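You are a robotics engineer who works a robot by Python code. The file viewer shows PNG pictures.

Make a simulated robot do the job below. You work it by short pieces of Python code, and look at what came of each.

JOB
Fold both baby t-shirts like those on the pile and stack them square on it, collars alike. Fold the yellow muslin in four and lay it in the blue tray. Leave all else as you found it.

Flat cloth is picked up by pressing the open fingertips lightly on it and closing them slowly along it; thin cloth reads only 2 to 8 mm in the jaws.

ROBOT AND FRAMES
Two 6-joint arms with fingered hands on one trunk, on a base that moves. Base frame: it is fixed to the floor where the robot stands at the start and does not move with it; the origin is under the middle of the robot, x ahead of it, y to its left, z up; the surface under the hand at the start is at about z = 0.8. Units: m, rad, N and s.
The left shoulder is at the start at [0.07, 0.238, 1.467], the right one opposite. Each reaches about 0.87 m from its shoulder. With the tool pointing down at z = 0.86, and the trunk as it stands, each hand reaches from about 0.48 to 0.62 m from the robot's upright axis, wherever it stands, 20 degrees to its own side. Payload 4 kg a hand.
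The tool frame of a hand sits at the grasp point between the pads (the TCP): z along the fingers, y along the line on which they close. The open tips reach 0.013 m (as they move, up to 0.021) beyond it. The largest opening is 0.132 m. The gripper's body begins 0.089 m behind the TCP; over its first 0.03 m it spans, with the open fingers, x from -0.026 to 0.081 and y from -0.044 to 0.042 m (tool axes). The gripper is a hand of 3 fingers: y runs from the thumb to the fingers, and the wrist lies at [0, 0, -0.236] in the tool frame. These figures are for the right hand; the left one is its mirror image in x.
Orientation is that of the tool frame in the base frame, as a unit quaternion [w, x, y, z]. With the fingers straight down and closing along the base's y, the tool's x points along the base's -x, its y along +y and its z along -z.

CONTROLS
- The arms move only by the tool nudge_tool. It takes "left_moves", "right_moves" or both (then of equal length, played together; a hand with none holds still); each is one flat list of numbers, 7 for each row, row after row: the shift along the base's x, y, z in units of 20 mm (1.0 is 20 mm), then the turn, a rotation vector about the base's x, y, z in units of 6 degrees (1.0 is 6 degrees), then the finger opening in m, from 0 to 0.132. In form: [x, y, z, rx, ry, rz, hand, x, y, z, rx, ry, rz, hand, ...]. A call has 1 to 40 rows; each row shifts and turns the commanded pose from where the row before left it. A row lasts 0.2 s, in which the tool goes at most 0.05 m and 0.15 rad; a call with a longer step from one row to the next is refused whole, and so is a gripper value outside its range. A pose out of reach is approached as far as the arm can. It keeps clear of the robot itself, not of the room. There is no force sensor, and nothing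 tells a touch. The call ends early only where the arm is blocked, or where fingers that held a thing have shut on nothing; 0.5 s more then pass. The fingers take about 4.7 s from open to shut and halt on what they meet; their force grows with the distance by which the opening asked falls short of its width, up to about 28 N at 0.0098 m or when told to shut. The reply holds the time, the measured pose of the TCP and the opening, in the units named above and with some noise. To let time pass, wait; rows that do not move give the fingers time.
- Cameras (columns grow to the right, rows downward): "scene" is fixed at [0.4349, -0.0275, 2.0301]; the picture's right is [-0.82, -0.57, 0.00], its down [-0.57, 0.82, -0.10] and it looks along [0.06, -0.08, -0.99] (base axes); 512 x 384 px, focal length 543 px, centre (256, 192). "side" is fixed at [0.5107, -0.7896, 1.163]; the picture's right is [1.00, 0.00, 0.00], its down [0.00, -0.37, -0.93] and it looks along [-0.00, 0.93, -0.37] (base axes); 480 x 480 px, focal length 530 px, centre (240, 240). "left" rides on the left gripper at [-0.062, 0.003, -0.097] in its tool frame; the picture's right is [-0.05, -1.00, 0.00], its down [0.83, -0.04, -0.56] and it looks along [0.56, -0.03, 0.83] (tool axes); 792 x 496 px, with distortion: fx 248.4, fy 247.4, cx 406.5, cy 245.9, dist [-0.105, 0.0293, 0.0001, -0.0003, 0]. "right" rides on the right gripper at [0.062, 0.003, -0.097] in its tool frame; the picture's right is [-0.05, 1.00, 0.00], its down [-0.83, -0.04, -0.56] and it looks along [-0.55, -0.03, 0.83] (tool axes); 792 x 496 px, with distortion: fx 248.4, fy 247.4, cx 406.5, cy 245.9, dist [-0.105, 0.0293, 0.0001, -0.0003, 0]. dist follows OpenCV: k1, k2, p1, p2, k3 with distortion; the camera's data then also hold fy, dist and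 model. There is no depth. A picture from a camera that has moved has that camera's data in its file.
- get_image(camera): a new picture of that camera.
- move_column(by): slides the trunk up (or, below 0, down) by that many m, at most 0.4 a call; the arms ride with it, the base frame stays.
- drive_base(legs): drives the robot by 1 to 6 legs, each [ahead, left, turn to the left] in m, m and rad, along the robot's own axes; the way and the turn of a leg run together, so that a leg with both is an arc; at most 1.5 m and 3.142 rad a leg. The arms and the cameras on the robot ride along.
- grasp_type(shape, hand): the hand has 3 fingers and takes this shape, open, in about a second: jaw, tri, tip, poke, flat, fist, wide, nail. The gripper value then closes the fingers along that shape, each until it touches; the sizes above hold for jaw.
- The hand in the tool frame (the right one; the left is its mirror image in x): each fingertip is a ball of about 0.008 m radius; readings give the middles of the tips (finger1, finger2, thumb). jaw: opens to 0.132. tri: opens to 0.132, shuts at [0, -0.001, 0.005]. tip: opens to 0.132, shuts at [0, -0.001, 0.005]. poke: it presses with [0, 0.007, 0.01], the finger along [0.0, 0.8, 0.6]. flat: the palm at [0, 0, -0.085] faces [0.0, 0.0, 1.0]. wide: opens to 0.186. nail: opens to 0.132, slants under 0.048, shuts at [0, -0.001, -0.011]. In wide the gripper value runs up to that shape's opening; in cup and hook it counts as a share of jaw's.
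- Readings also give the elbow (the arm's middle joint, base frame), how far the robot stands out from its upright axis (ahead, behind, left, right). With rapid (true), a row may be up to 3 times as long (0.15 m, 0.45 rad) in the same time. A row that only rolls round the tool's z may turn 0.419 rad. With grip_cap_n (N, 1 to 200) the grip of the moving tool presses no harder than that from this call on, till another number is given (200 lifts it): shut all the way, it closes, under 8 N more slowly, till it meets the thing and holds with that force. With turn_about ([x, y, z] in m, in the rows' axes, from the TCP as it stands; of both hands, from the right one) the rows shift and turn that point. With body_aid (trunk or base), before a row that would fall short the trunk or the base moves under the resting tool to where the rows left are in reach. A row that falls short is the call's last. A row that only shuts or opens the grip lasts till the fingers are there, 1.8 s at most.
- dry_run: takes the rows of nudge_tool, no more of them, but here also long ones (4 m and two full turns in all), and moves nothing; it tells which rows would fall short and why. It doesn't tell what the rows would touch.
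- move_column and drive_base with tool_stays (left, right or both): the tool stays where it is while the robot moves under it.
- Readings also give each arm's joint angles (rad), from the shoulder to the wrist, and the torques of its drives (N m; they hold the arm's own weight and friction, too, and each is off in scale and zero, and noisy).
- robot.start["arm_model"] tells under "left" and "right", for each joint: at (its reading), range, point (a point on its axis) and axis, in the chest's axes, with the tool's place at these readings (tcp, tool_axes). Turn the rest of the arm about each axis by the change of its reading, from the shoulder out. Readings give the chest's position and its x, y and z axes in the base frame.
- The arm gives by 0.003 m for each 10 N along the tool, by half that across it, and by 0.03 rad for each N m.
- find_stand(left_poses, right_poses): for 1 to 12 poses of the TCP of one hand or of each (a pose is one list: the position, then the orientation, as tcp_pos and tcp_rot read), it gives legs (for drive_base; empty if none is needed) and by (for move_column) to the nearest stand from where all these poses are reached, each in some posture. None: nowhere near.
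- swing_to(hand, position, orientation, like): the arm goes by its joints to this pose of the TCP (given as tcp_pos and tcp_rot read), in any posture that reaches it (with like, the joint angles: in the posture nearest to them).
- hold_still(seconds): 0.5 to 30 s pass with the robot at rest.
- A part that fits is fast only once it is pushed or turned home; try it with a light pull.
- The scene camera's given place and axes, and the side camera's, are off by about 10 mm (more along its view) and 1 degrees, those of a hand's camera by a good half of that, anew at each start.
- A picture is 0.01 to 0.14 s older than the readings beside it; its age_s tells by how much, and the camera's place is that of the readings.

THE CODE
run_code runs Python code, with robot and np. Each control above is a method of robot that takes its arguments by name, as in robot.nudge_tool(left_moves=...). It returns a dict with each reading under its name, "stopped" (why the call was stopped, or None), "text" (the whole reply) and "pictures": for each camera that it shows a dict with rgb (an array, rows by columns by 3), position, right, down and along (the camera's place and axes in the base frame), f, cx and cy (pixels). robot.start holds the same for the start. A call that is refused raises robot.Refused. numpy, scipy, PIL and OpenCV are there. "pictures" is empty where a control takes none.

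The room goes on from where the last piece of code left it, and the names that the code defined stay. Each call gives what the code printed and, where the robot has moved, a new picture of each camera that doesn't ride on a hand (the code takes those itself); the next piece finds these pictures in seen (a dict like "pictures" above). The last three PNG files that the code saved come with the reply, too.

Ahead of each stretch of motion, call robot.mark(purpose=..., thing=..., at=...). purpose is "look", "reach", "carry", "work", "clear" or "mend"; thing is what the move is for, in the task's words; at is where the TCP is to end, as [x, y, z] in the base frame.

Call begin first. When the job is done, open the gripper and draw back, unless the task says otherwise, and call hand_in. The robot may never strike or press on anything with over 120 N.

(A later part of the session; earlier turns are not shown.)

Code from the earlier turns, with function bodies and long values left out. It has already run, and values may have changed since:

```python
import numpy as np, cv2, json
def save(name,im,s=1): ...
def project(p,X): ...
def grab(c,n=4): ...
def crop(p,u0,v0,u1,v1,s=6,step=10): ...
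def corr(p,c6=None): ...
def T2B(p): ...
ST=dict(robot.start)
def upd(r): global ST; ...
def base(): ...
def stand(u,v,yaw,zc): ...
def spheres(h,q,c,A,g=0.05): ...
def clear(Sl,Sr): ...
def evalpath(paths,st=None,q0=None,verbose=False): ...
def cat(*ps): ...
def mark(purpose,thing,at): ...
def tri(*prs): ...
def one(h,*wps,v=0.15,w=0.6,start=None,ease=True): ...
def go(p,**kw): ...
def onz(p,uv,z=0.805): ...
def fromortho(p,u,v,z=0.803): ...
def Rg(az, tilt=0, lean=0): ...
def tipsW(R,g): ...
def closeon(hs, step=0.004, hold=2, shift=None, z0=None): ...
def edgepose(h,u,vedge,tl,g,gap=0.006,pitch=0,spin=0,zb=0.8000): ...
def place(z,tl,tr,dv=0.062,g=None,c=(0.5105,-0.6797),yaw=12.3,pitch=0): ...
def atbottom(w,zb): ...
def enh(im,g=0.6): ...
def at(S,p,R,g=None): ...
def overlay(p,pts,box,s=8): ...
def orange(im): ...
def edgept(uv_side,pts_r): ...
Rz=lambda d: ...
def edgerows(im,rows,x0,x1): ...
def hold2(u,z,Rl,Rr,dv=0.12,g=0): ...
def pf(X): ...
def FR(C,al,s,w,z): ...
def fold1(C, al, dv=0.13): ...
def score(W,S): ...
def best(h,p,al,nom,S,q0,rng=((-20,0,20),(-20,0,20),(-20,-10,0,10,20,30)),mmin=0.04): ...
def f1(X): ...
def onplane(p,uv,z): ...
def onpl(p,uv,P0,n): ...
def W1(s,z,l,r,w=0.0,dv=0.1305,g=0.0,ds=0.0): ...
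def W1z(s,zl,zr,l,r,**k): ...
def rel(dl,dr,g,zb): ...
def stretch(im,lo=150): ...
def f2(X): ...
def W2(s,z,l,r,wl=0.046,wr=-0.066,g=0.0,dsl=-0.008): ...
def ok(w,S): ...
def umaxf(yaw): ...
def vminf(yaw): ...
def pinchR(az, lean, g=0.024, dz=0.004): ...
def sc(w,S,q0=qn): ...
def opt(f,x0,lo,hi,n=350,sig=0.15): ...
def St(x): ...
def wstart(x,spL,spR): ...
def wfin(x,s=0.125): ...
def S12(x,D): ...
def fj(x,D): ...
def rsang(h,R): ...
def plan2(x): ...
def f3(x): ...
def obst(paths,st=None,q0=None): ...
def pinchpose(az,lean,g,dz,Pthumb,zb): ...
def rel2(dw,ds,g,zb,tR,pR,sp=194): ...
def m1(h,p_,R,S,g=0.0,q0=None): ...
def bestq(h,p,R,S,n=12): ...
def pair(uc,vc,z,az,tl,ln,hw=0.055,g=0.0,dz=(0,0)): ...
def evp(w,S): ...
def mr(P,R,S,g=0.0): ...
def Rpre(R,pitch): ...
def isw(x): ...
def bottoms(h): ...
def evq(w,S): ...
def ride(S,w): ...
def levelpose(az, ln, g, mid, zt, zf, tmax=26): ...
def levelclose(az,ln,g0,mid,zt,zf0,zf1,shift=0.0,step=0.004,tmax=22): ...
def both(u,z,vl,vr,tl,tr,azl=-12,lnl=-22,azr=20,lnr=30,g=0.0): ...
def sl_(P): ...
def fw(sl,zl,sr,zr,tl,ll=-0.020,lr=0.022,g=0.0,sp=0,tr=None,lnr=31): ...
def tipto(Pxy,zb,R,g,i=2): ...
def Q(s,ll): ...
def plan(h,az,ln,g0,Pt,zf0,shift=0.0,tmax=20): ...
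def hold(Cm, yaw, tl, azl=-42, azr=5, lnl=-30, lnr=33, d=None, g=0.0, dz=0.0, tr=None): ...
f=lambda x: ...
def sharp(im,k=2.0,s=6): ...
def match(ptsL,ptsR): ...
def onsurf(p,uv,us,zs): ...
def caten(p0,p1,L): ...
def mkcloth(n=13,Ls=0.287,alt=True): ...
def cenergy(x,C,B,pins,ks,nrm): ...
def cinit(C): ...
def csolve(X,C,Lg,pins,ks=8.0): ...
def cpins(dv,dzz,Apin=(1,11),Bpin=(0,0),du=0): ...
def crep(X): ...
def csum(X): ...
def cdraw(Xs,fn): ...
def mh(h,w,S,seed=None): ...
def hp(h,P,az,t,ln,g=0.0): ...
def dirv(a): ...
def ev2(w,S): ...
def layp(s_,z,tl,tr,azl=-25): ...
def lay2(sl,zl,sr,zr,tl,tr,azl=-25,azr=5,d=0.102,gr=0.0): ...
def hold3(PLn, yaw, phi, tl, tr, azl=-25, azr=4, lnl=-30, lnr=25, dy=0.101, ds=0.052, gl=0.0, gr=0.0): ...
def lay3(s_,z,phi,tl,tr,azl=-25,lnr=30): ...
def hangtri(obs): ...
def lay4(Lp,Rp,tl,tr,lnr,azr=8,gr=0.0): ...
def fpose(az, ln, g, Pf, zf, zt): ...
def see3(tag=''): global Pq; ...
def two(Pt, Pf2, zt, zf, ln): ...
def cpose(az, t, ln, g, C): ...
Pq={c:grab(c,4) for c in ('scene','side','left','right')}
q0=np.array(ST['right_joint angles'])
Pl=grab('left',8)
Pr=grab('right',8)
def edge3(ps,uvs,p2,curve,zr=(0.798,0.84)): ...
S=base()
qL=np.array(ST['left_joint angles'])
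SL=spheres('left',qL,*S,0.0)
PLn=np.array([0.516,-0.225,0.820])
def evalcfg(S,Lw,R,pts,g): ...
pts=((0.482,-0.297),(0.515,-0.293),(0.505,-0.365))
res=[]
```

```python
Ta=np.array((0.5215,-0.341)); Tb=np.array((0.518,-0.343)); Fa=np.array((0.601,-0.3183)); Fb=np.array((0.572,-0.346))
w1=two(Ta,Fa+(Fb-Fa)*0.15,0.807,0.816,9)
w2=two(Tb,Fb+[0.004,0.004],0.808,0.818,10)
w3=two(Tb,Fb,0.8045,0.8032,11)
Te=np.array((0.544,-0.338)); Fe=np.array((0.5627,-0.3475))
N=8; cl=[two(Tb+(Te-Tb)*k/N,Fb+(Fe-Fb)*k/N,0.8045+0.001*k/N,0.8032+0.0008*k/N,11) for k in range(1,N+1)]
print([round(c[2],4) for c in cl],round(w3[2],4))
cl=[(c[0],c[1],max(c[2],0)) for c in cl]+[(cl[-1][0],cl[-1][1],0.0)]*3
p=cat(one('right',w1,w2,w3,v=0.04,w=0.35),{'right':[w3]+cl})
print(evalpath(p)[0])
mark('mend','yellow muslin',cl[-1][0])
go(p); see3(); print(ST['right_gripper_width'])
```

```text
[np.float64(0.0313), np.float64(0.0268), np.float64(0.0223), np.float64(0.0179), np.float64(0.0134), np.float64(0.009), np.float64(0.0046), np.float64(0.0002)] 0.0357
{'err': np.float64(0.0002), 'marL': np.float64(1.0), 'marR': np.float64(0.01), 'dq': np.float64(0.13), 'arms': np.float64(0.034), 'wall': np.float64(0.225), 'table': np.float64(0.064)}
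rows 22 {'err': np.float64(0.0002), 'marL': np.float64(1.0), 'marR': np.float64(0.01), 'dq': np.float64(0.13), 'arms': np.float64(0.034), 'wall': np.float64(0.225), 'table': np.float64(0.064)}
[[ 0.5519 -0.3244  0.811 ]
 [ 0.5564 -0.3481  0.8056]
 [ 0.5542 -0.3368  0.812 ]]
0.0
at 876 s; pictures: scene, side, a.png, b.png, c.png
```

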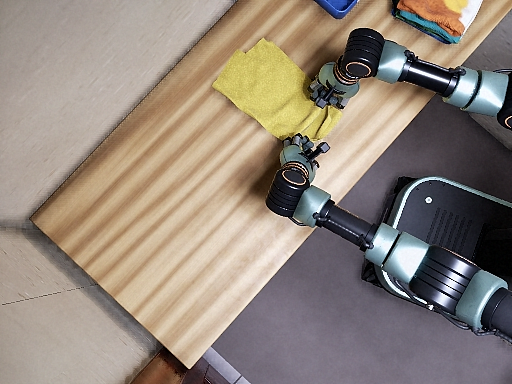

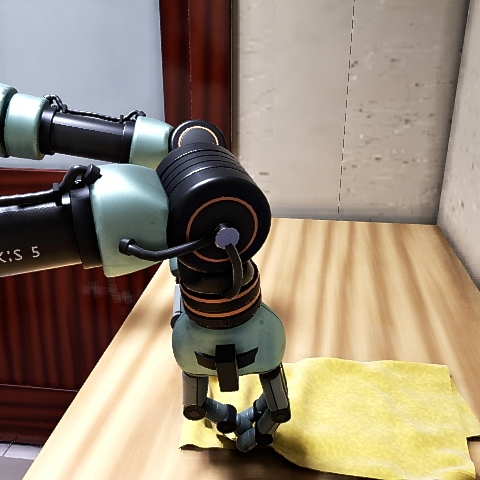

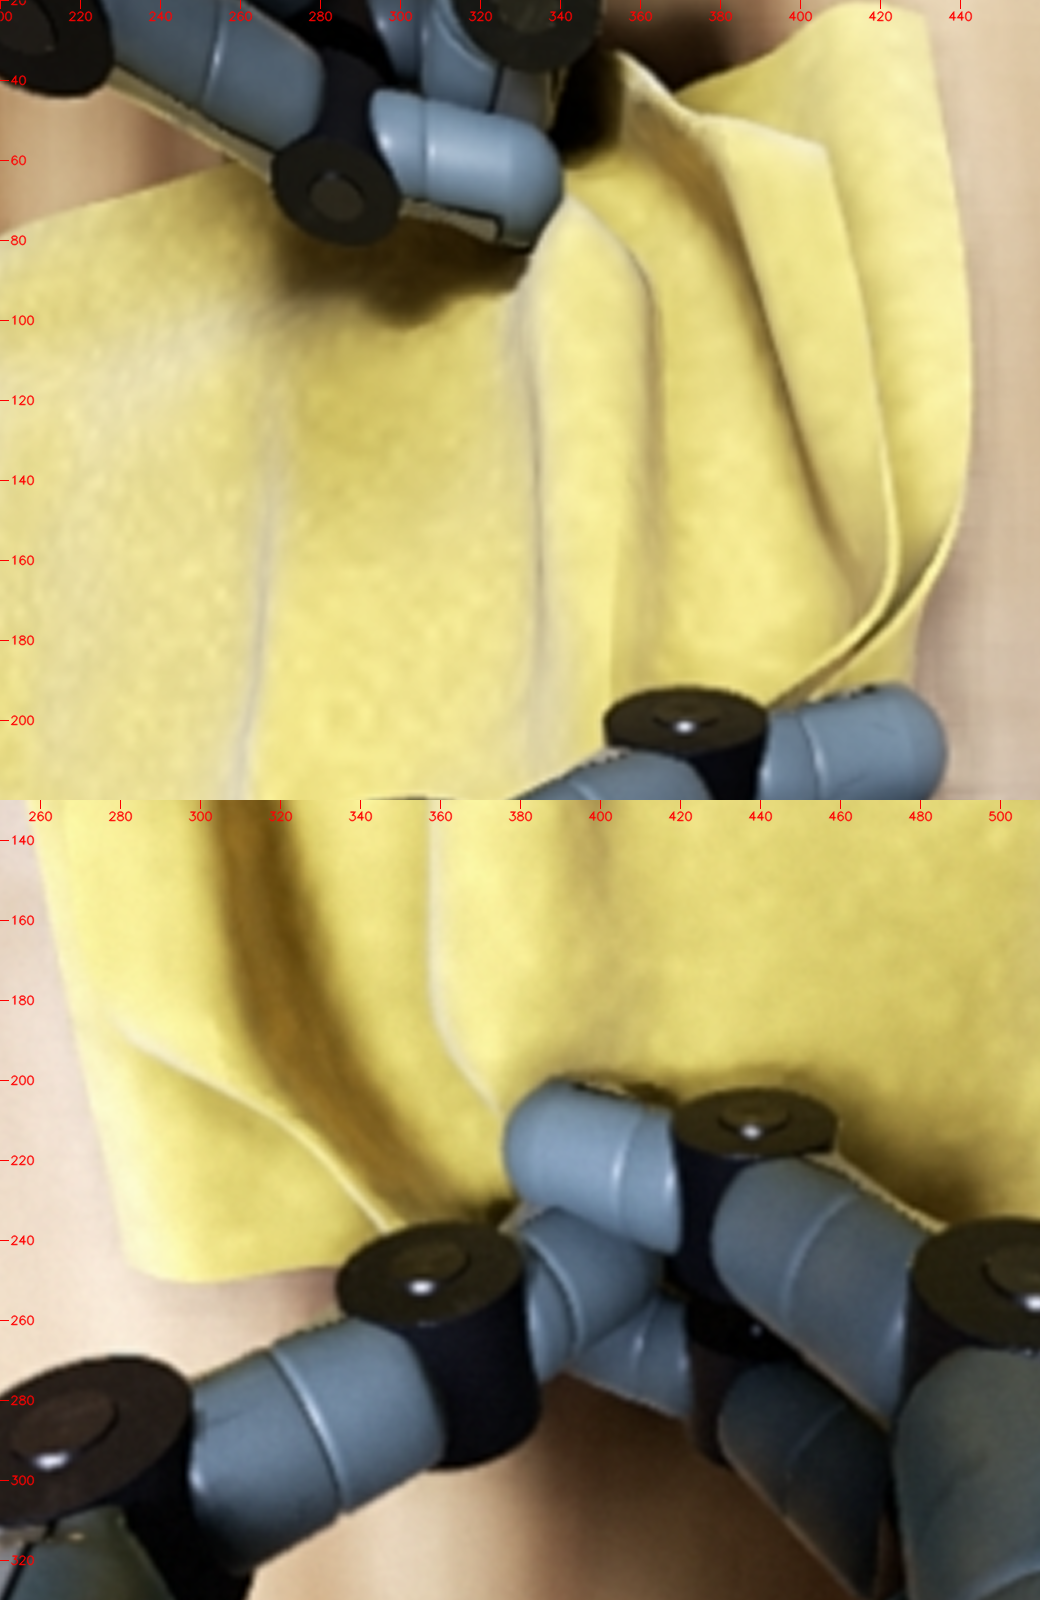

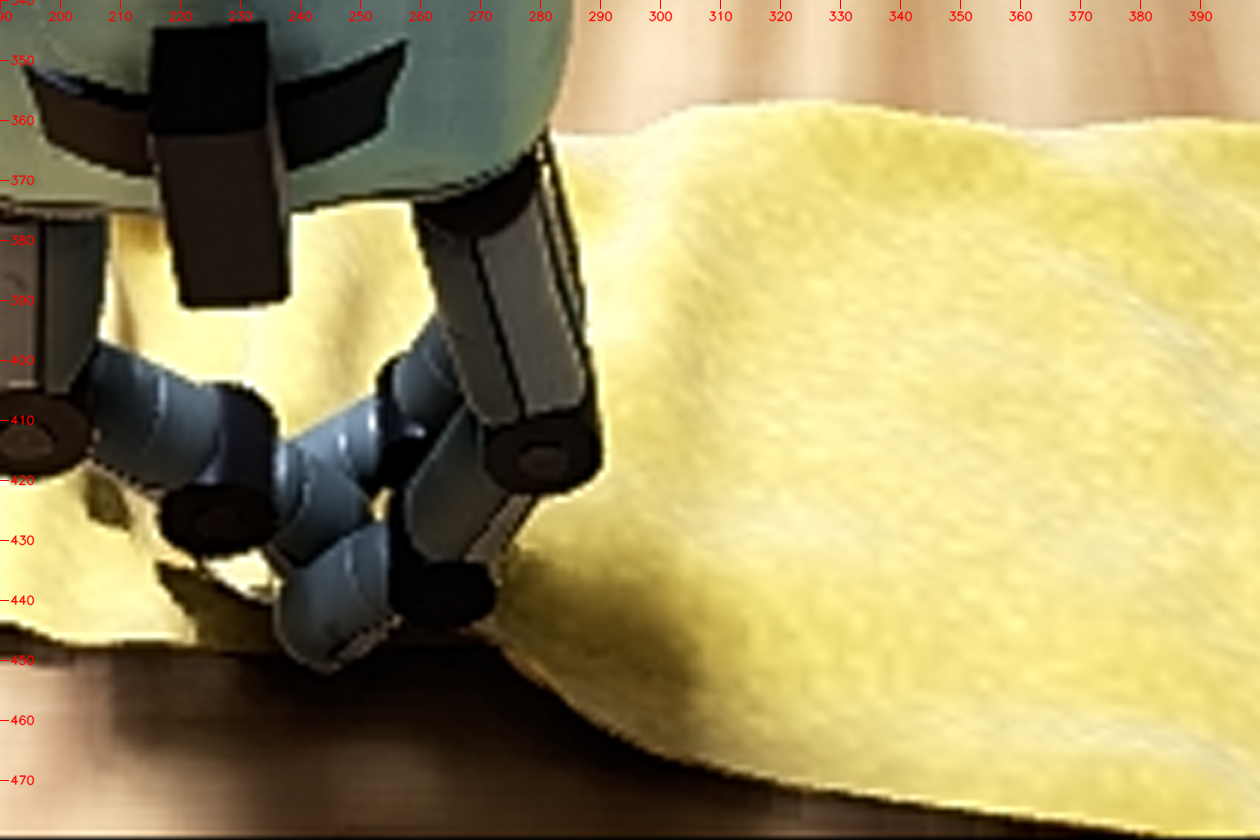

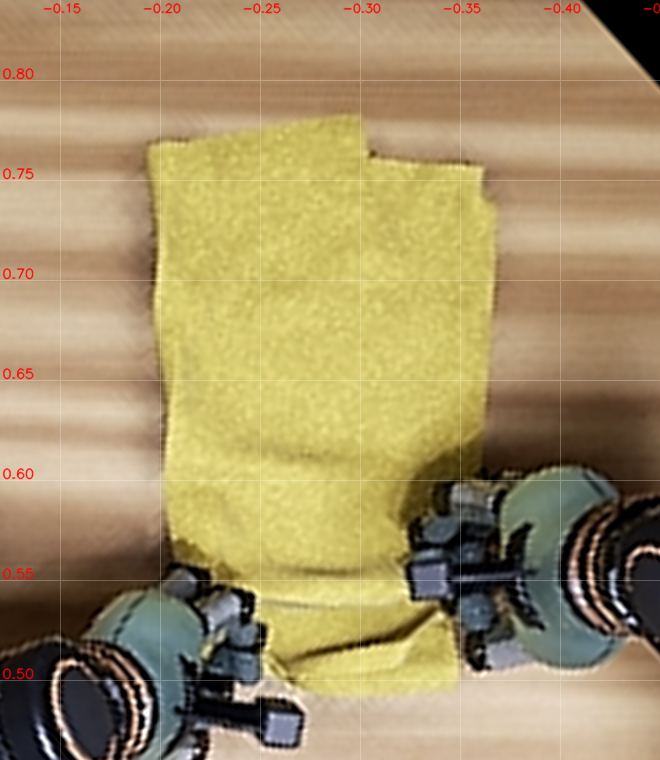

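```python
w4=cpose(10,3,9,0.0,(0.552,-0.333,0.848))
mark('mend','yellow muslin',w4[0])
go(one('right',w4,v=0.06,w=0.4)); upd(robot.hold_still(seconds=0.5))
def see4():
    global Pq
    Pq={c:grab(c,6) for c in ('scene','side','left','right')}
    save('a.png',np.vstack([crop(Pq['left'],220,0,480,190,4,20),crop(Pq['right'],250,130,510,320,4,20)]))
    save('b.png',crop(sharp(Pq['side']['rgb'],0.6,1.0),165,370,335,480,7.5,10))
    print(bottoms('right'),ST['right_gripper_width'])
see4()
```

```text
rows 4 {'err': np.float64(0.0002), 'marL': np.float64(1.0), 'marR': np.float64(0.08), 'dq': np.float64(0.05), 'arms': np.float64(0.044), 'wall': np.float64(0.224), 'table': np.float64(0.064)}
[[ 0.5544 -0.3203  0.8424]
 [ 0.5592 -0.3434  0.8374]
 [ 0.5502 -0.334   0.8446]] 0.0
at 878 s; pictures: scene, side, a.png, b.png
```

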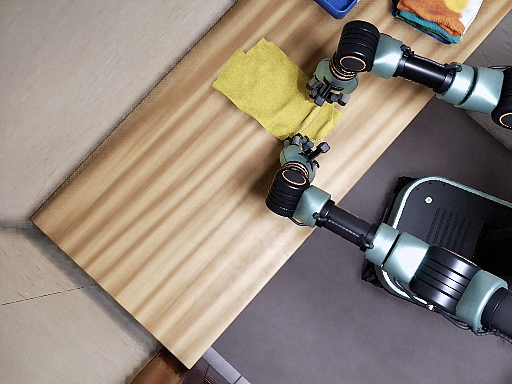

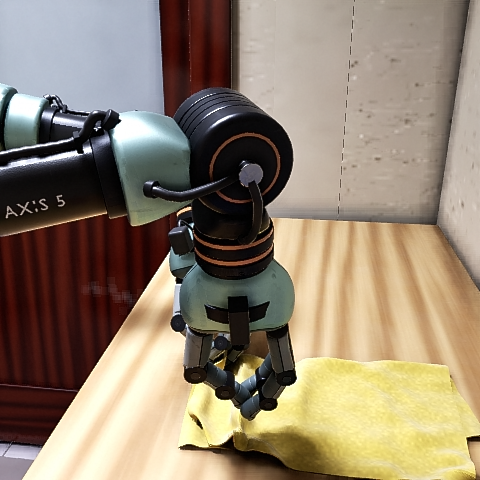

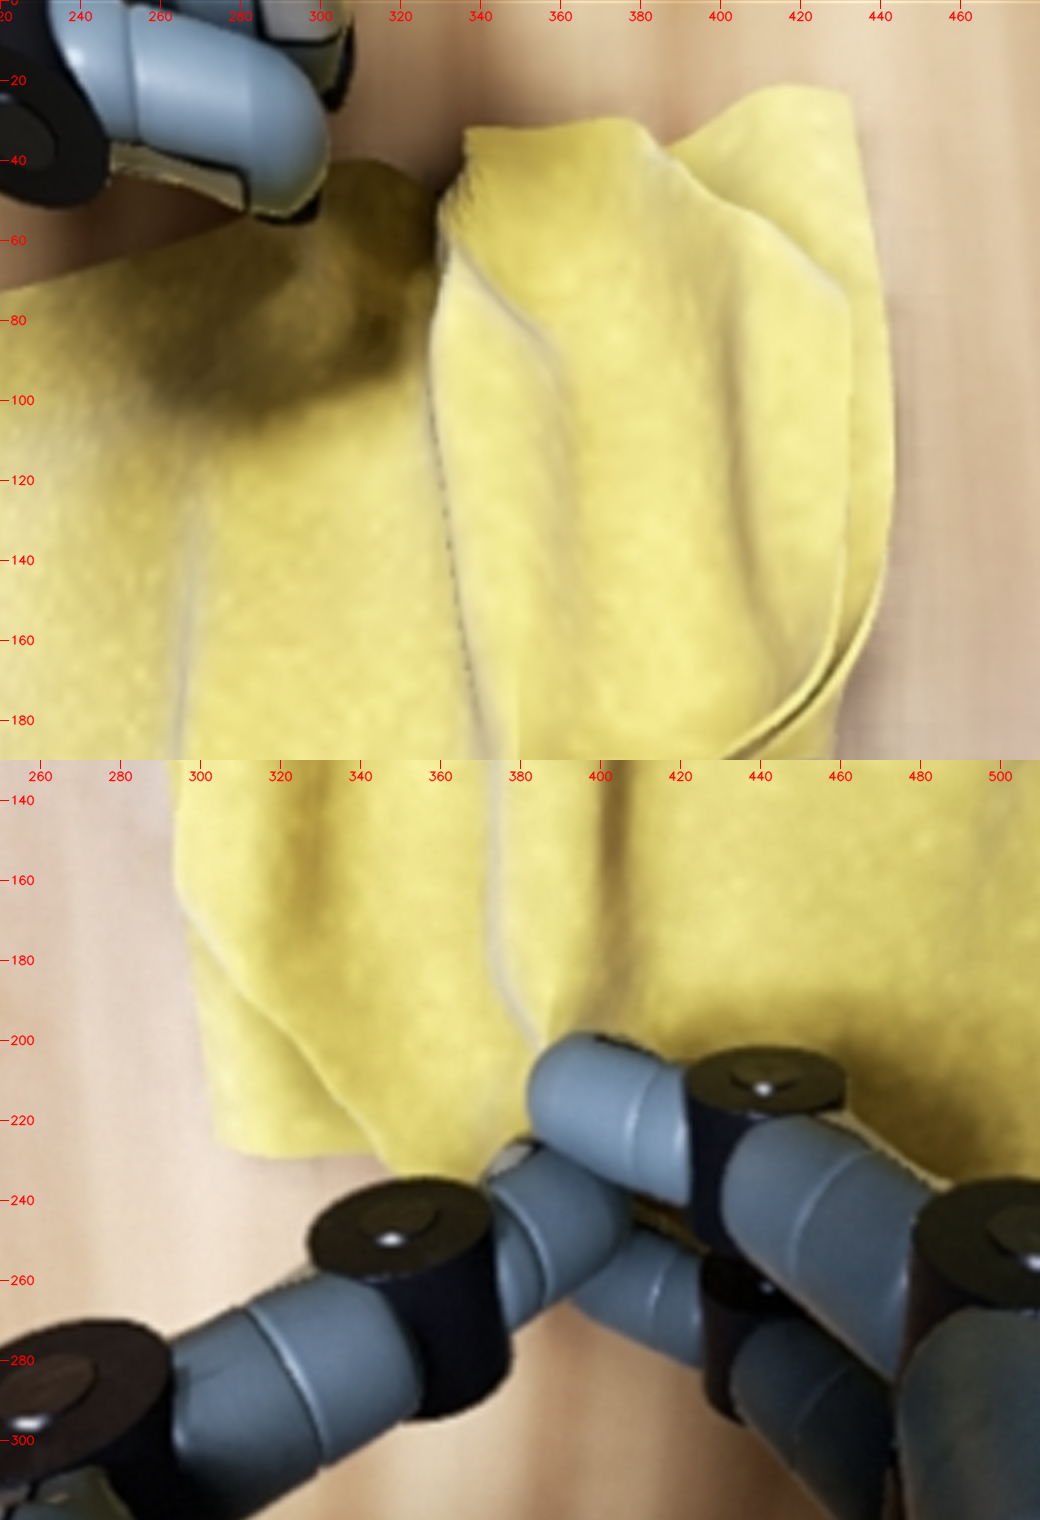

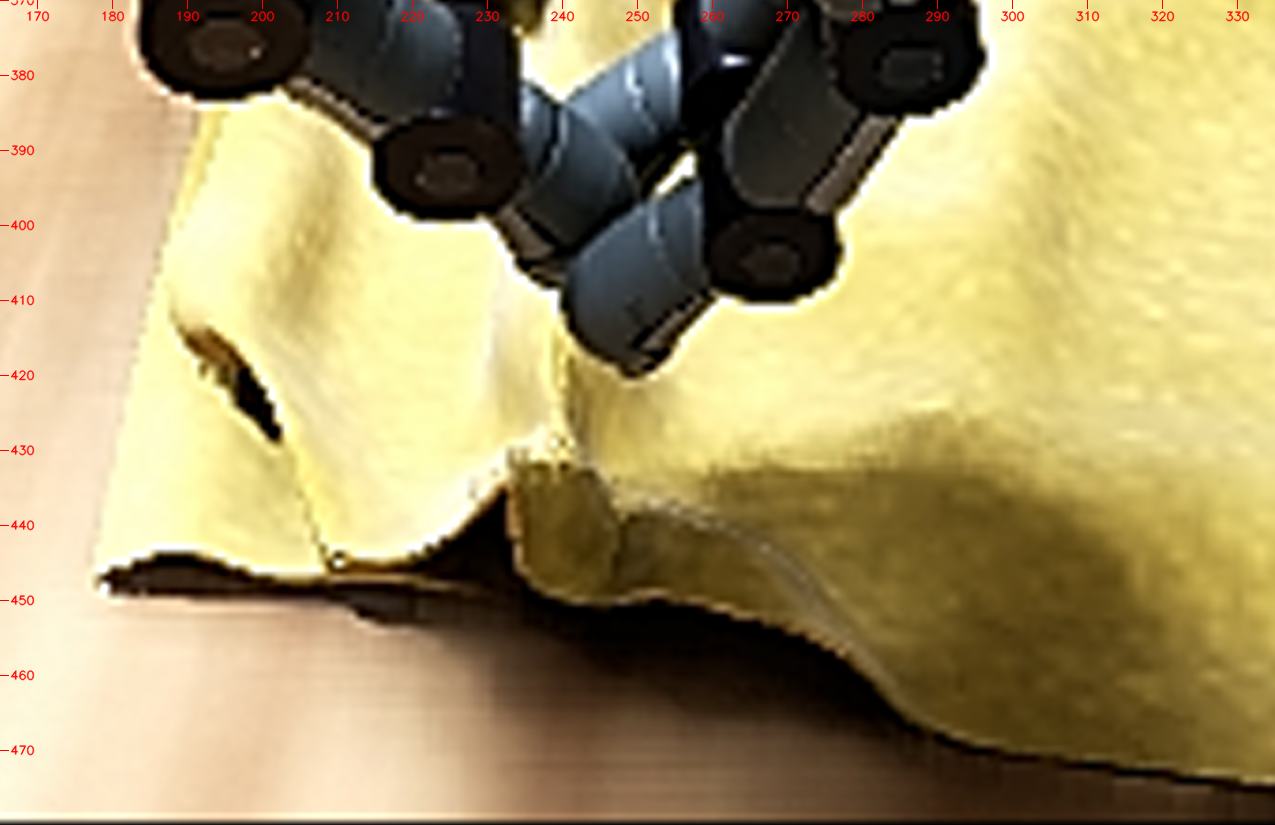

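```python
az,ln,g0=8,6,0.030
d=np.array(dirv(az)); Pt=np.array((0.529,-0.328)); mid=Pt+(g0/2+0.0085)*d
wd=levelpose(az,ln,g0,mid,0.8058,0.8045)
wu=(wd[0]+[0,0,0.022],wd[1],g0)
cl=levelclose(az,ln,g0,mid,0.8058,0.8045,0.8055,shift=-0.004)
print(np.round(wd[0]+tipsW(wd[1],g0)-[0,0,0.008],4),np.round(cl[-1][0]+tipsW(cl[-1][1],0)-[0,0,0.008],4))
p=cat(one('right',wu,wd,v=0.04,w=0.35),{'right':[wd]+cl})
print(evalpath(p)[0])
mark('mend','yellow muslin',cl[-1][0])
go(p); see4()
```

```text
[[ 0.5739 -0.3096  0.8071]
 [ 0.5772 -0.3333  0.8046]
 [ 0.529  -0.328   0.8058]] [[ 0.5551 -0.3123  0.8081]
 [ 0.5584 -0.336   0.8055]
 [ 0.5399 -0.3264  0.8058]]
{'err': np.float64(0.0002), 'marL': np.float64(1.0), 'marR': np.float64(0.02), 'dq': np.float64(0.04), 'arms': np.float64(0.028), 'wall': np.float64(0.224), 'table': np.float64(0.063)}
rows 20 {'err': np.float64(0.0002), 'marL': np.float64(1.0), 'marR': np.float64(0.02), 'dq': np.float64(0.04), 'arms': np.float64(0.028), 'wall': np.float64(0.224), 'table': np.float64(0.063)}
[[ 0.5527 -0.3118  0.8103]
 [ 0.5585 -0.3349  0.8086]
 [ 0.543  -0.3259  0.8104]] 0.0092
at 882 s; pictures: scene, side, a.png, b.png
```

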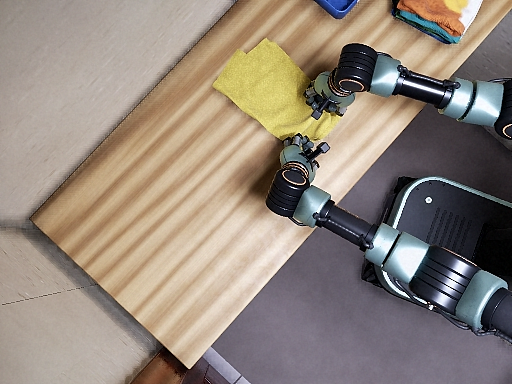

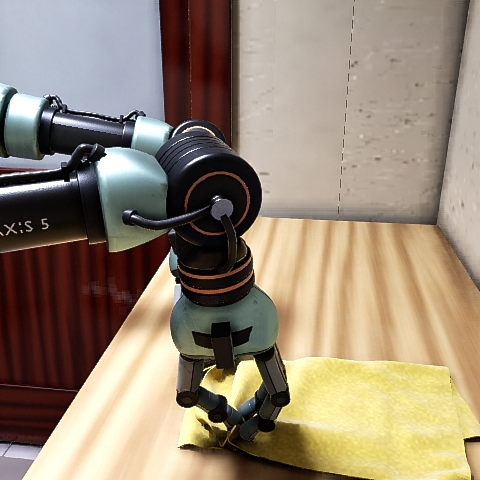

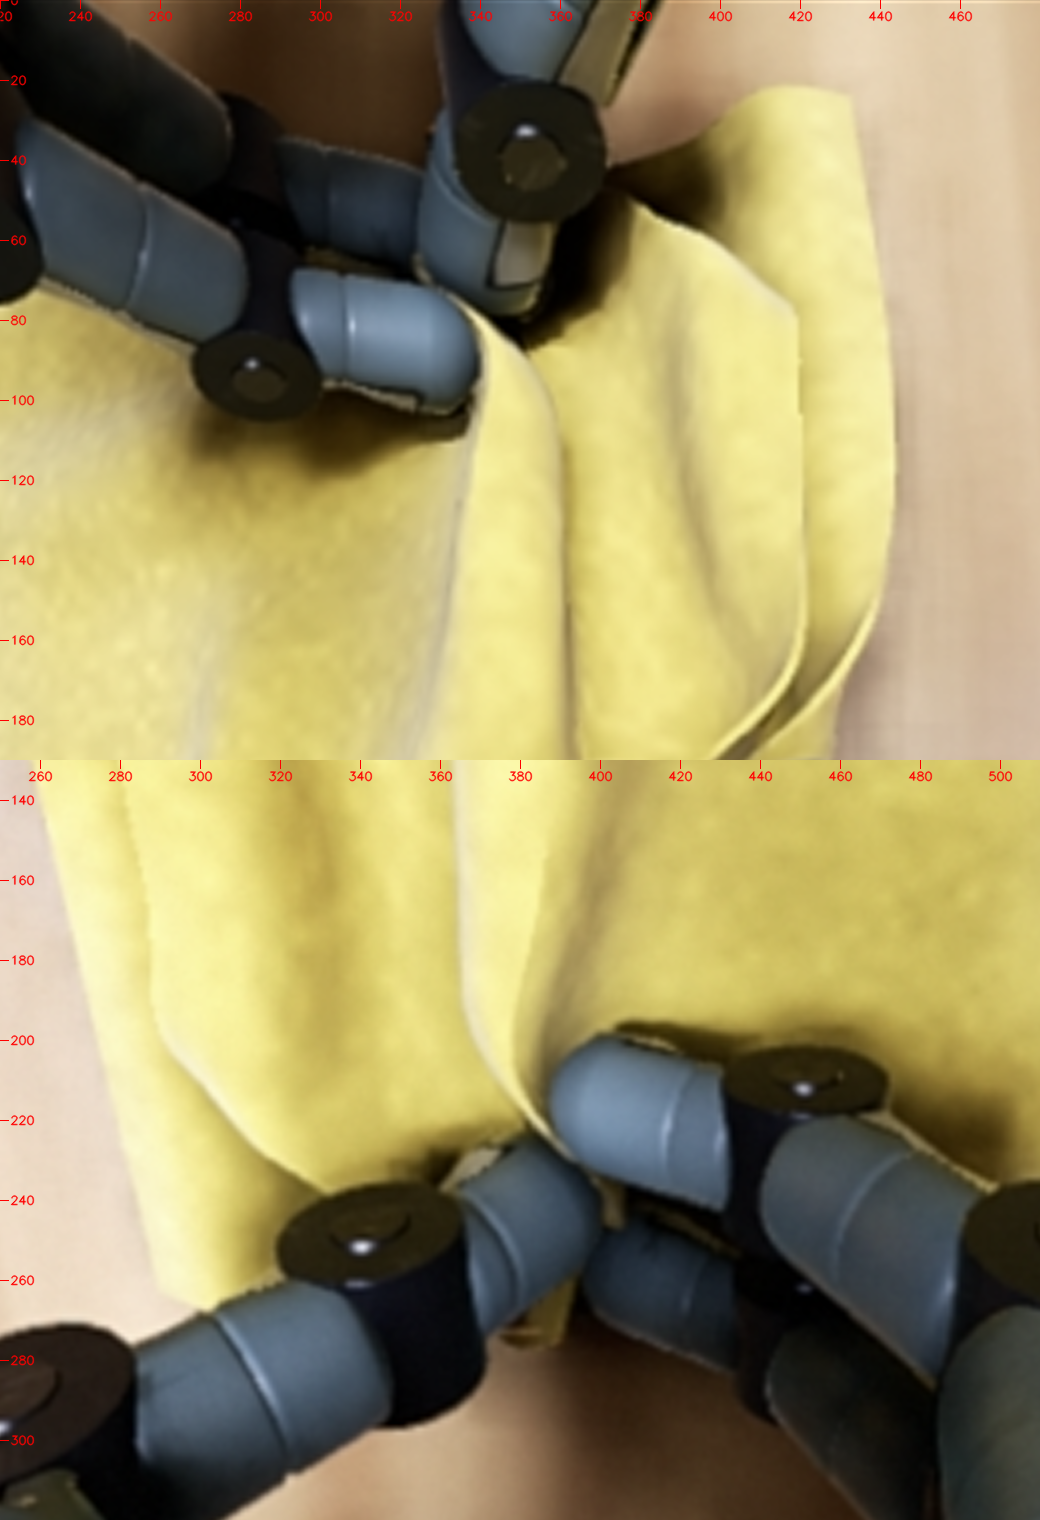

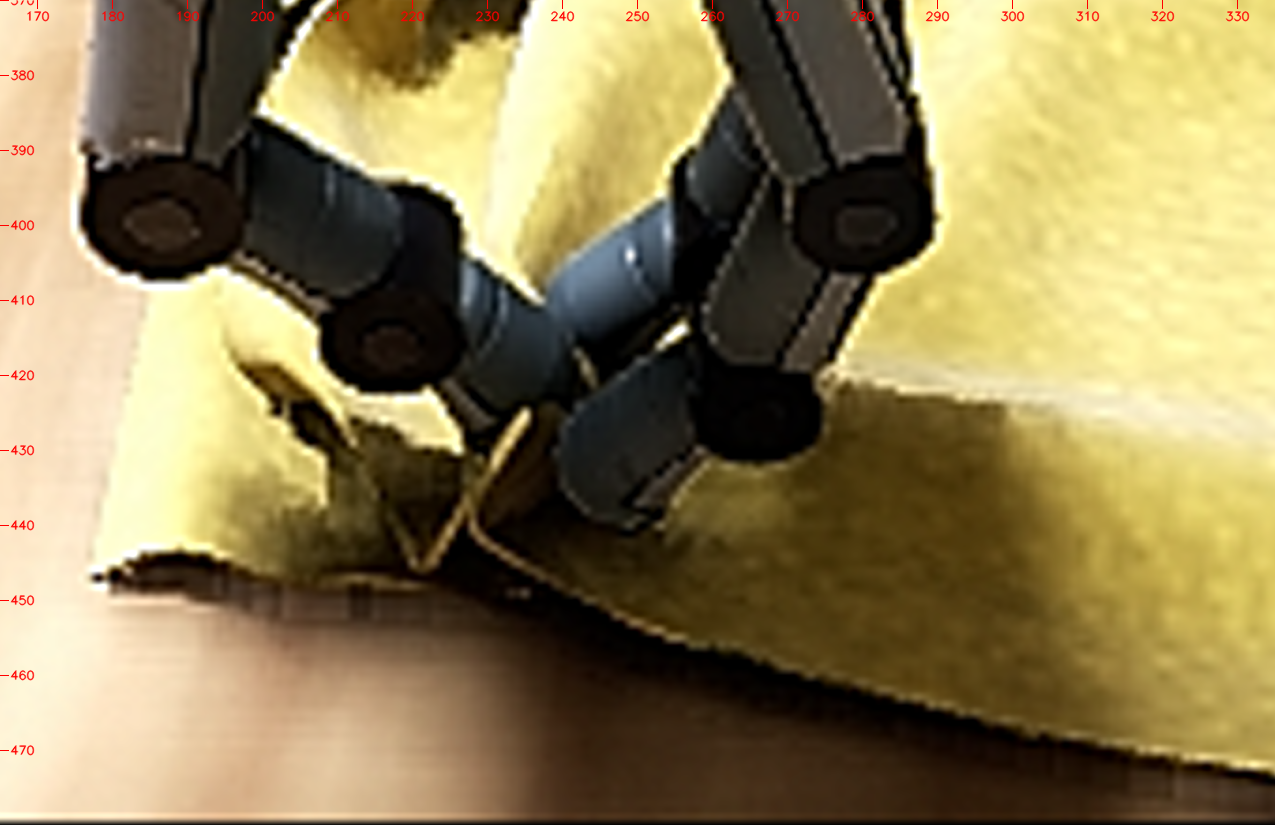

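```python
w4=cpose(8,1,6,0.0,(0.551,-0.326,0.858))
mark('mend','yellow muslin',w4[0])
go(one('right',w4,v=0.06,w=0.4)); upd(robot.hold_still(seconds=0.5))
see4()
save('b.png',crop(sharp(grab('side',16)['rgb'],0.6,1.0),175,370,285,460,11,10))
```

```text
rows 5 {'err': np.float64(0.0001), 'marL': np.float64(1.0), 'marR': np.float64(0.03), 'dq': np.float64(0.05), 'arms': np.float64(0.028), 'wall': np.float64(0.225), 'table': np.float64(0.063)}
[[ 0.5553 -0.3126  0.8528]
 [ 0.5611 -0.3356  0.8508]
 [ 0.5458 -0.3268  0.854 ]] 0.009
at 884 s; pictures: scene, side, a.png, b.png
```

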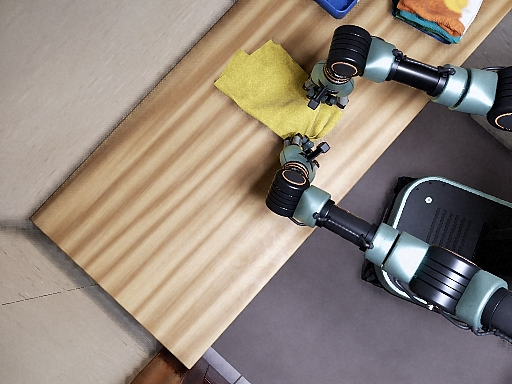

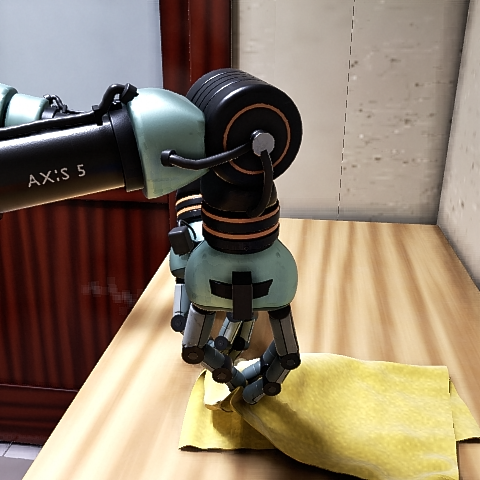

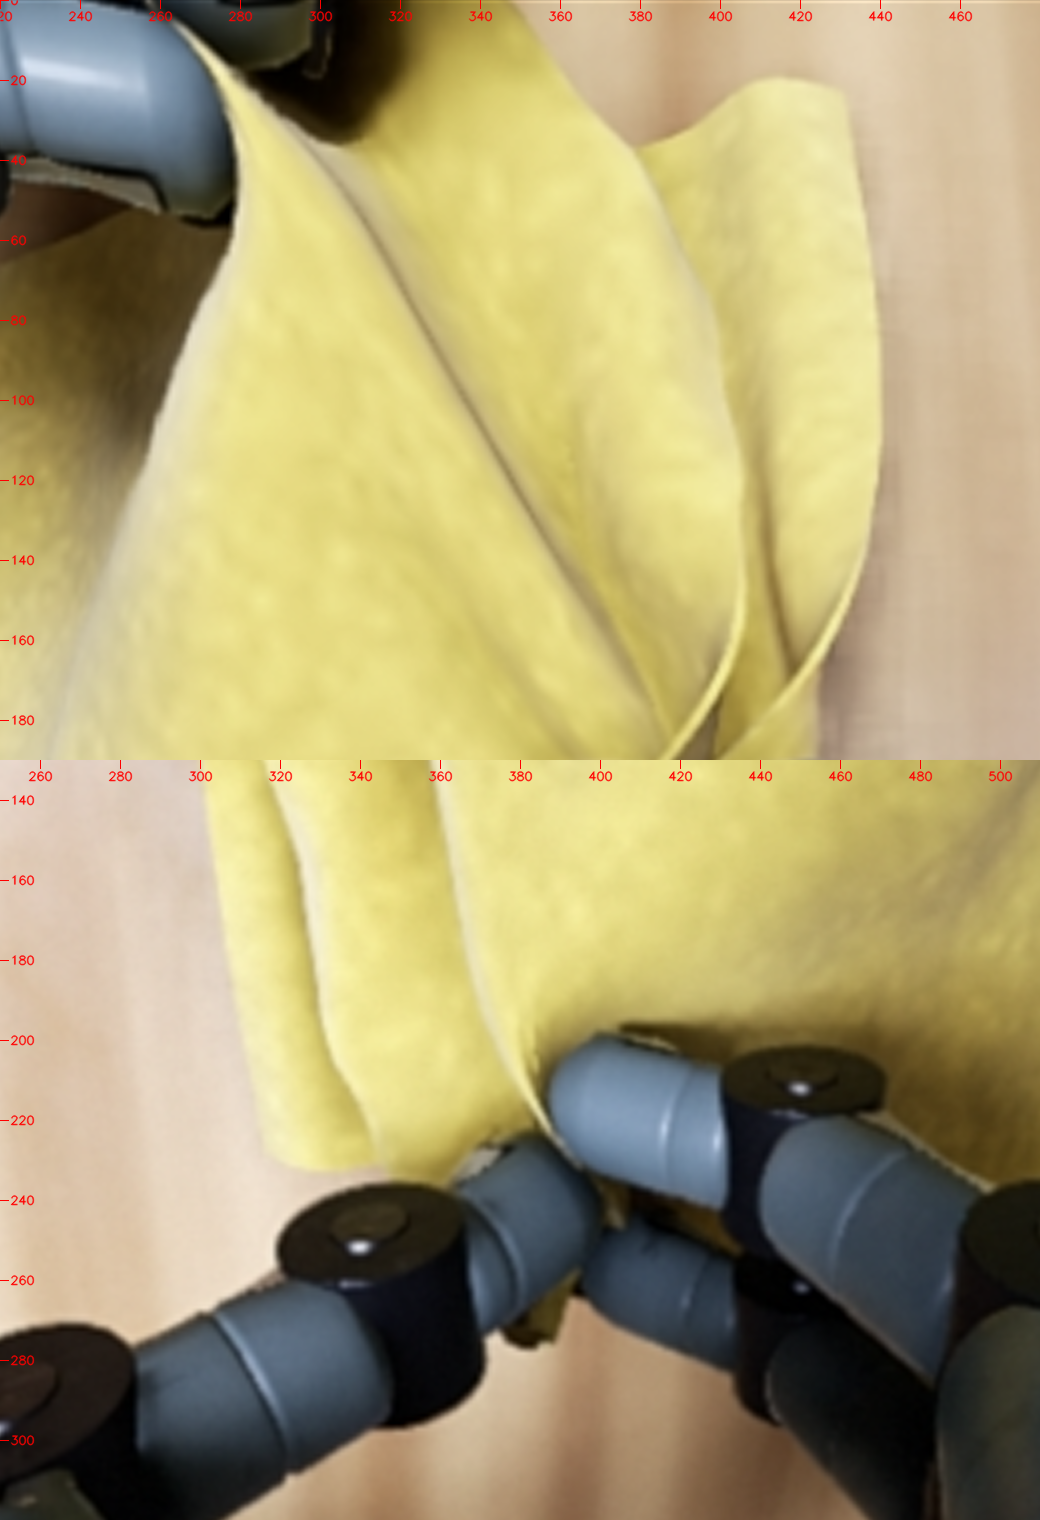

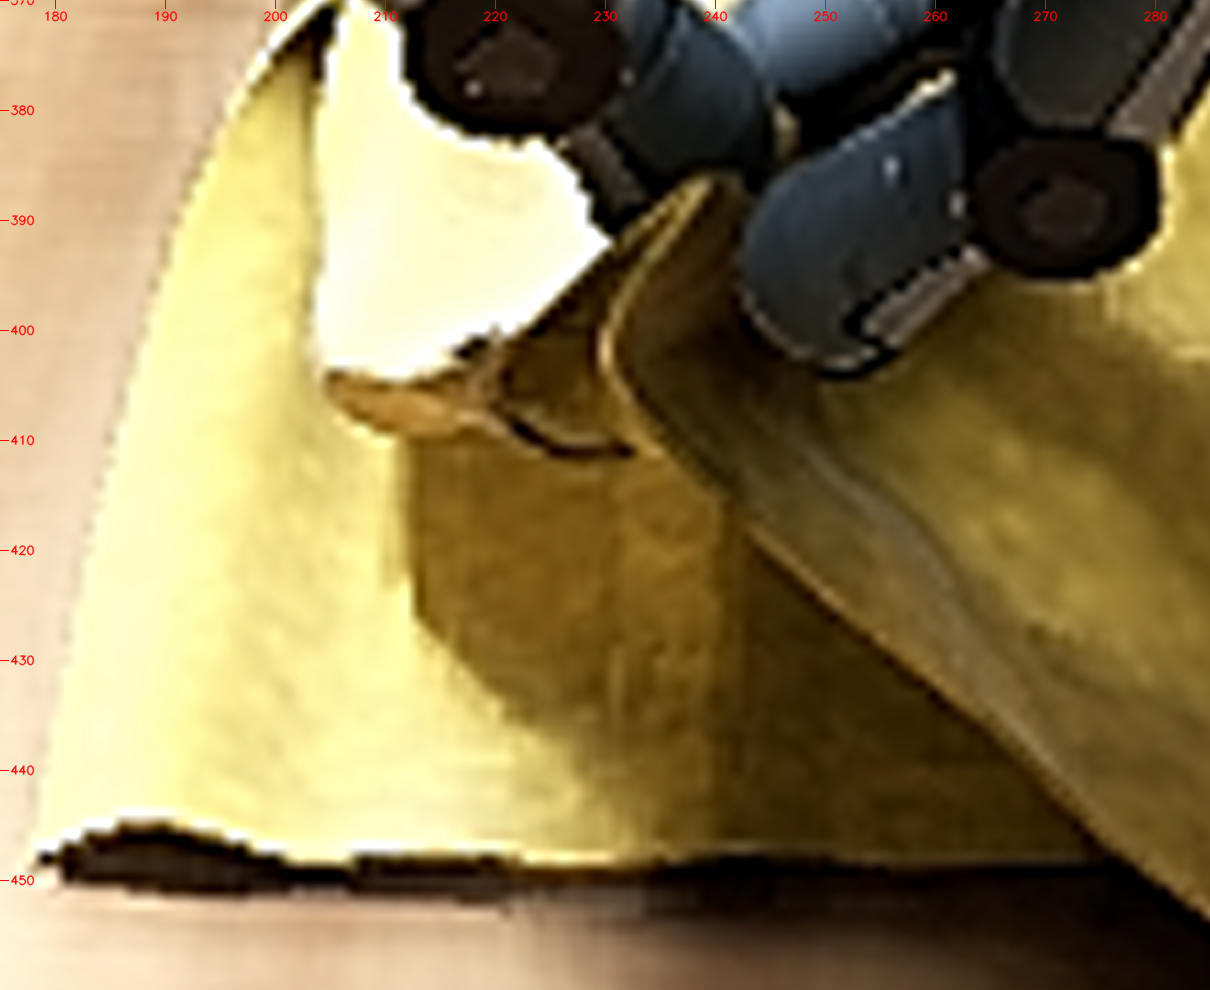

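```python
wps=[cpose(8,0,6,0.0,(0.541,-0.332,0.847)),cpose(8,0,6,0.0,(0.545,-0.330,0.836)),cpose(9,0,6,0.0,(0.567,-0.315,0.828)),cpose(10,0.5,6,0.0,(0.584,-0.300,0.821))]
p=one('right',*wps,v=0.05); print(evalpath(p)[0])
mark('mend','yellow muslin',wps[-1][0])
go(p); upd(robot.hold_still(seconds=0.5))
see4()
save('b.png',crop(sharp(grab('side',16)['rgb'],0.6,1.0),175,360,320,470,9,10))
```

```text
{'err': np.float64(0.0002), 'marL': np.float64(1.0), 'marR': np.float64(0.06), 'dq': np.float64(0.15), 'arms': np.float64(0.035), 'wall': np.float64(0.225), 'table': np.float64(0.064)}
rows 9 {'err': np.float64(0.0002), 'marL': np.float64(1.0), 'marR': np.float64(0.06), 'dq': np.float64(0.15), 'arms': np.float64(0.035), 'wall': np.float64(0.225), 'table': np.float64(0.064)}
[[ 0.5895 -0.2857  0.8156]
 [ 0.5961 -0.3086  0.8137]
 [ 0.5804 -0.3002  0.8169]] 0.009
at 887 s; pictures: scene, side, a.png, b.png
```

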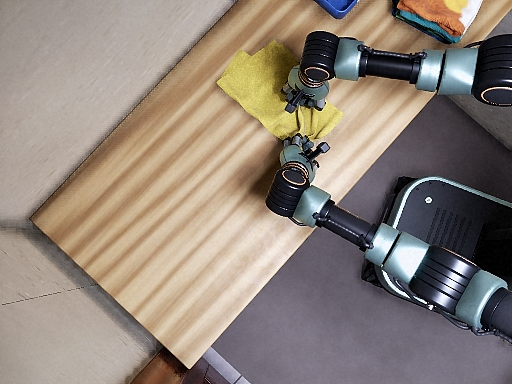

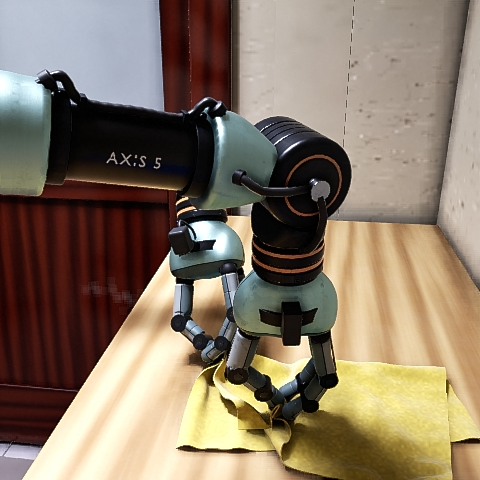

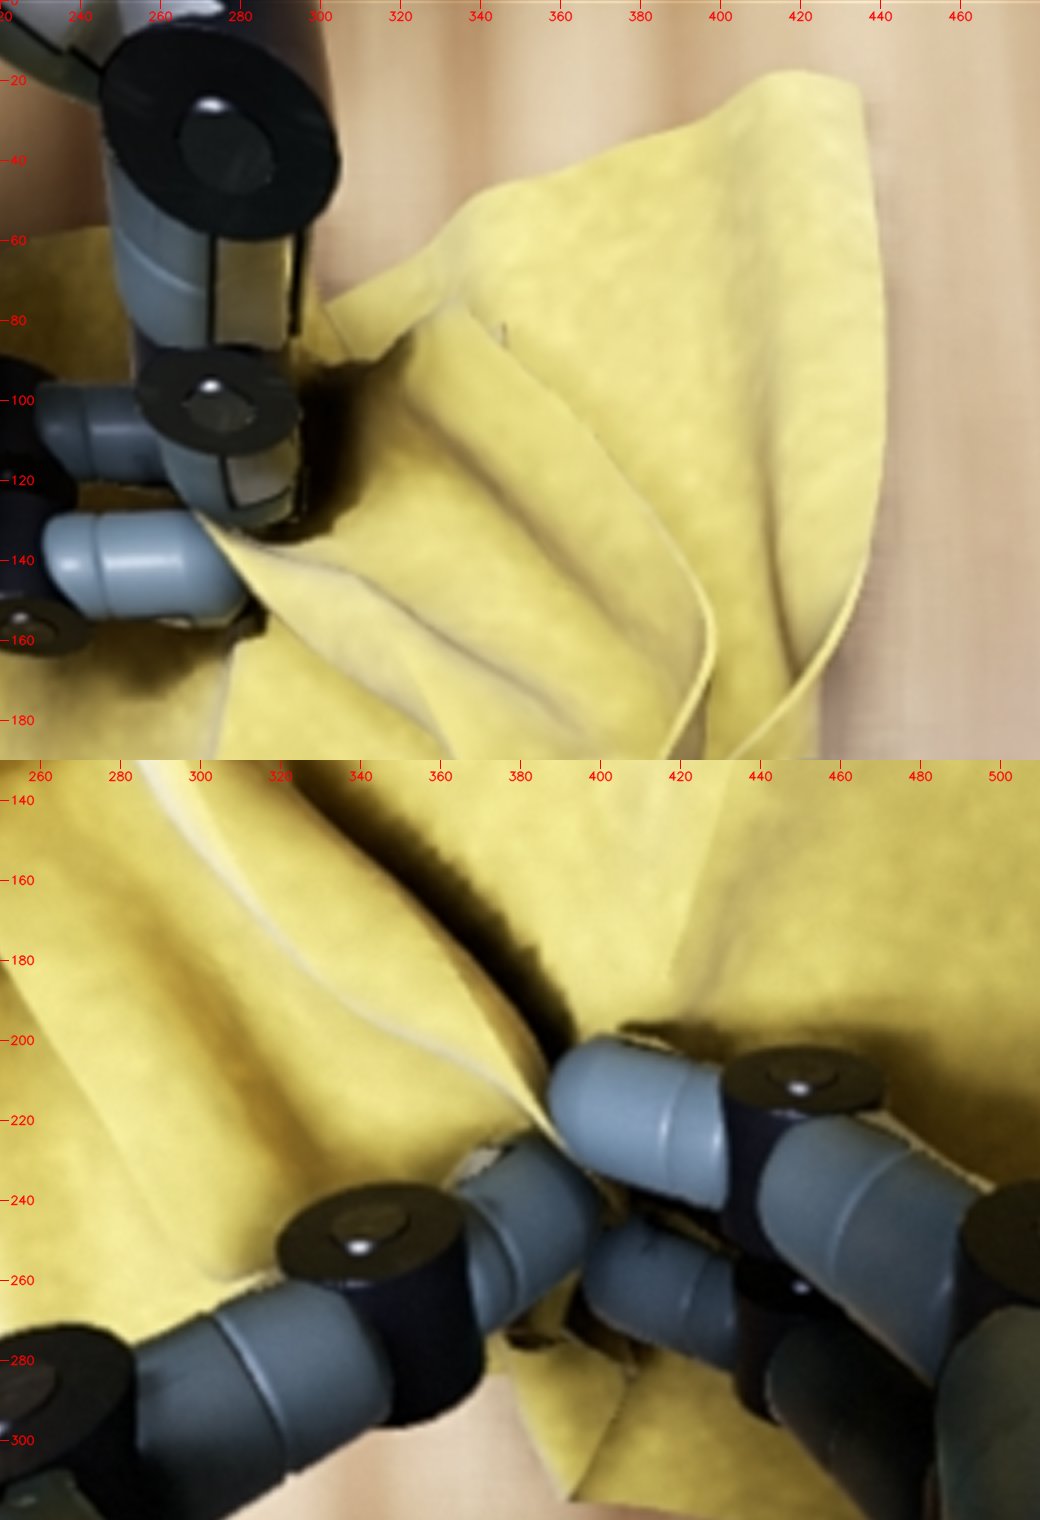

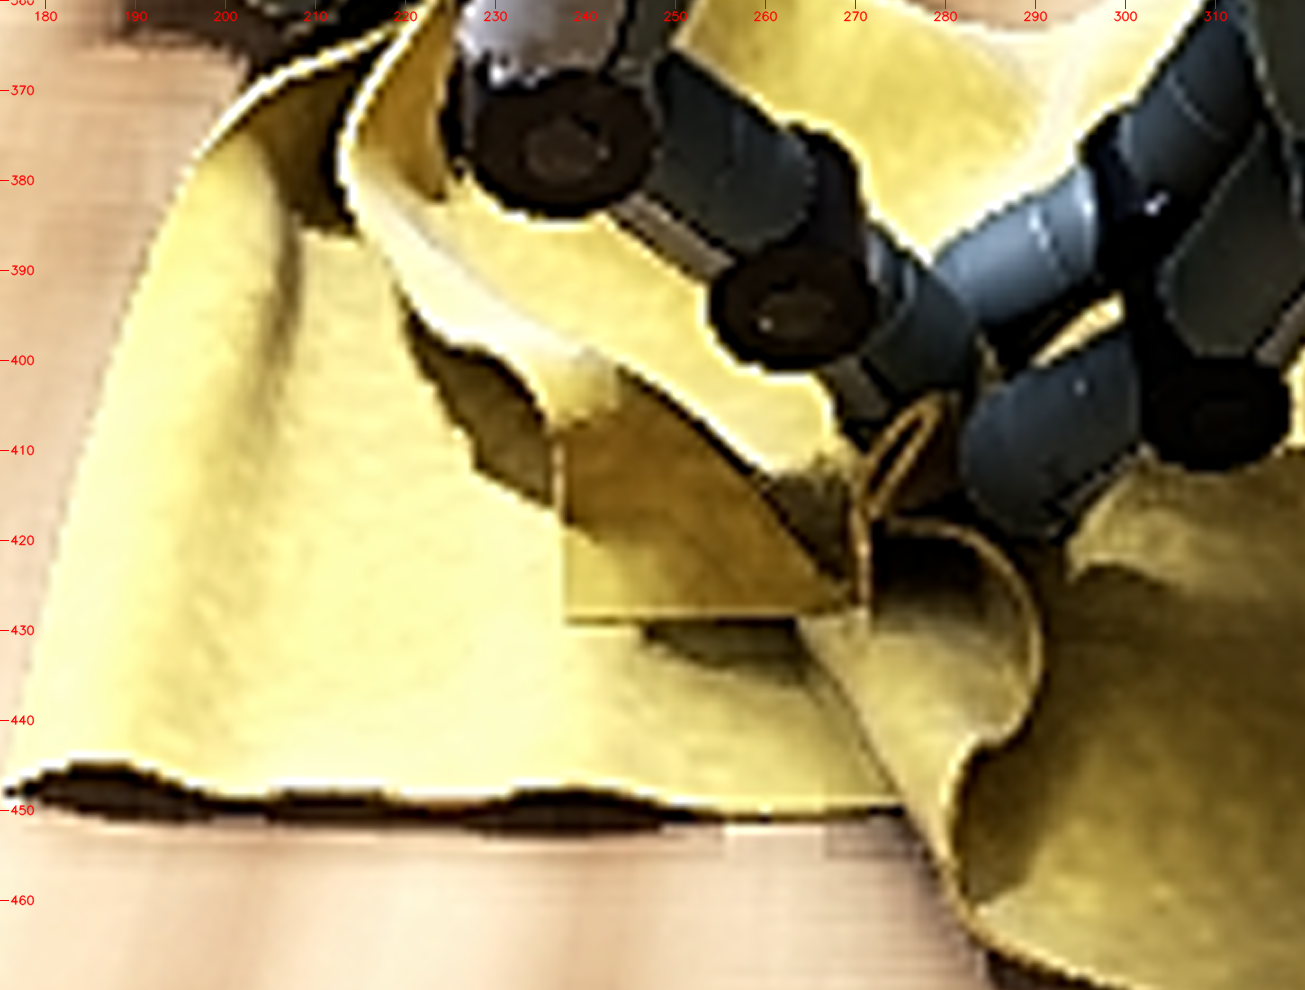

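```python
Pl=grab('left',12); Ps=grab('side',12); Pr=Pq['right']
save('a.png',crop(enh(Pl['rgb']),285,45,385,135,11,10))
print('tip on B',onz(Ps,(238,429),0.805),project(corr(Pl),T2B(onz(Ps,(238,429),0.805))))
for z in (0.805,0.81,0.815): print(z,onz(Ps,(238,429),z),np.round(project(corr(Pl),T2B(onz(Ps,(238,429),z))),1))
print('kink',tri((Pl,(335,76)),(Ps,(238,405))),tri((Pr,(303,260)),(Ps,(238,405))))
print('fold end',tri((Pr,(383,277)),(Ps,(271,428))))
```

```text
tip on B [ 0.547  -0.3202  0.805 ] [349.22550708  87.61193677]
0.805 [ 0.547  -0.3202  0.805 ] [349.2  87.6]
0.81 [ 0.5477 -0.3258  0.81  ] [343.7  74.4]
0.815 [ 0.5484 -0.3314  0.815 ] [337.9  60.4]
kink (array([ 0.545 , -0.3126,  0.8265]), array([0.001, 0.001])) (array([ 0.5451, -0.3127,  0.8276]), array([0.001, 0.001]))
fold end (array([ 0.5805, -0.3265,  0.8151]), array([0.0017, 0.0017]))
at 887 s; pictures: a.png
```

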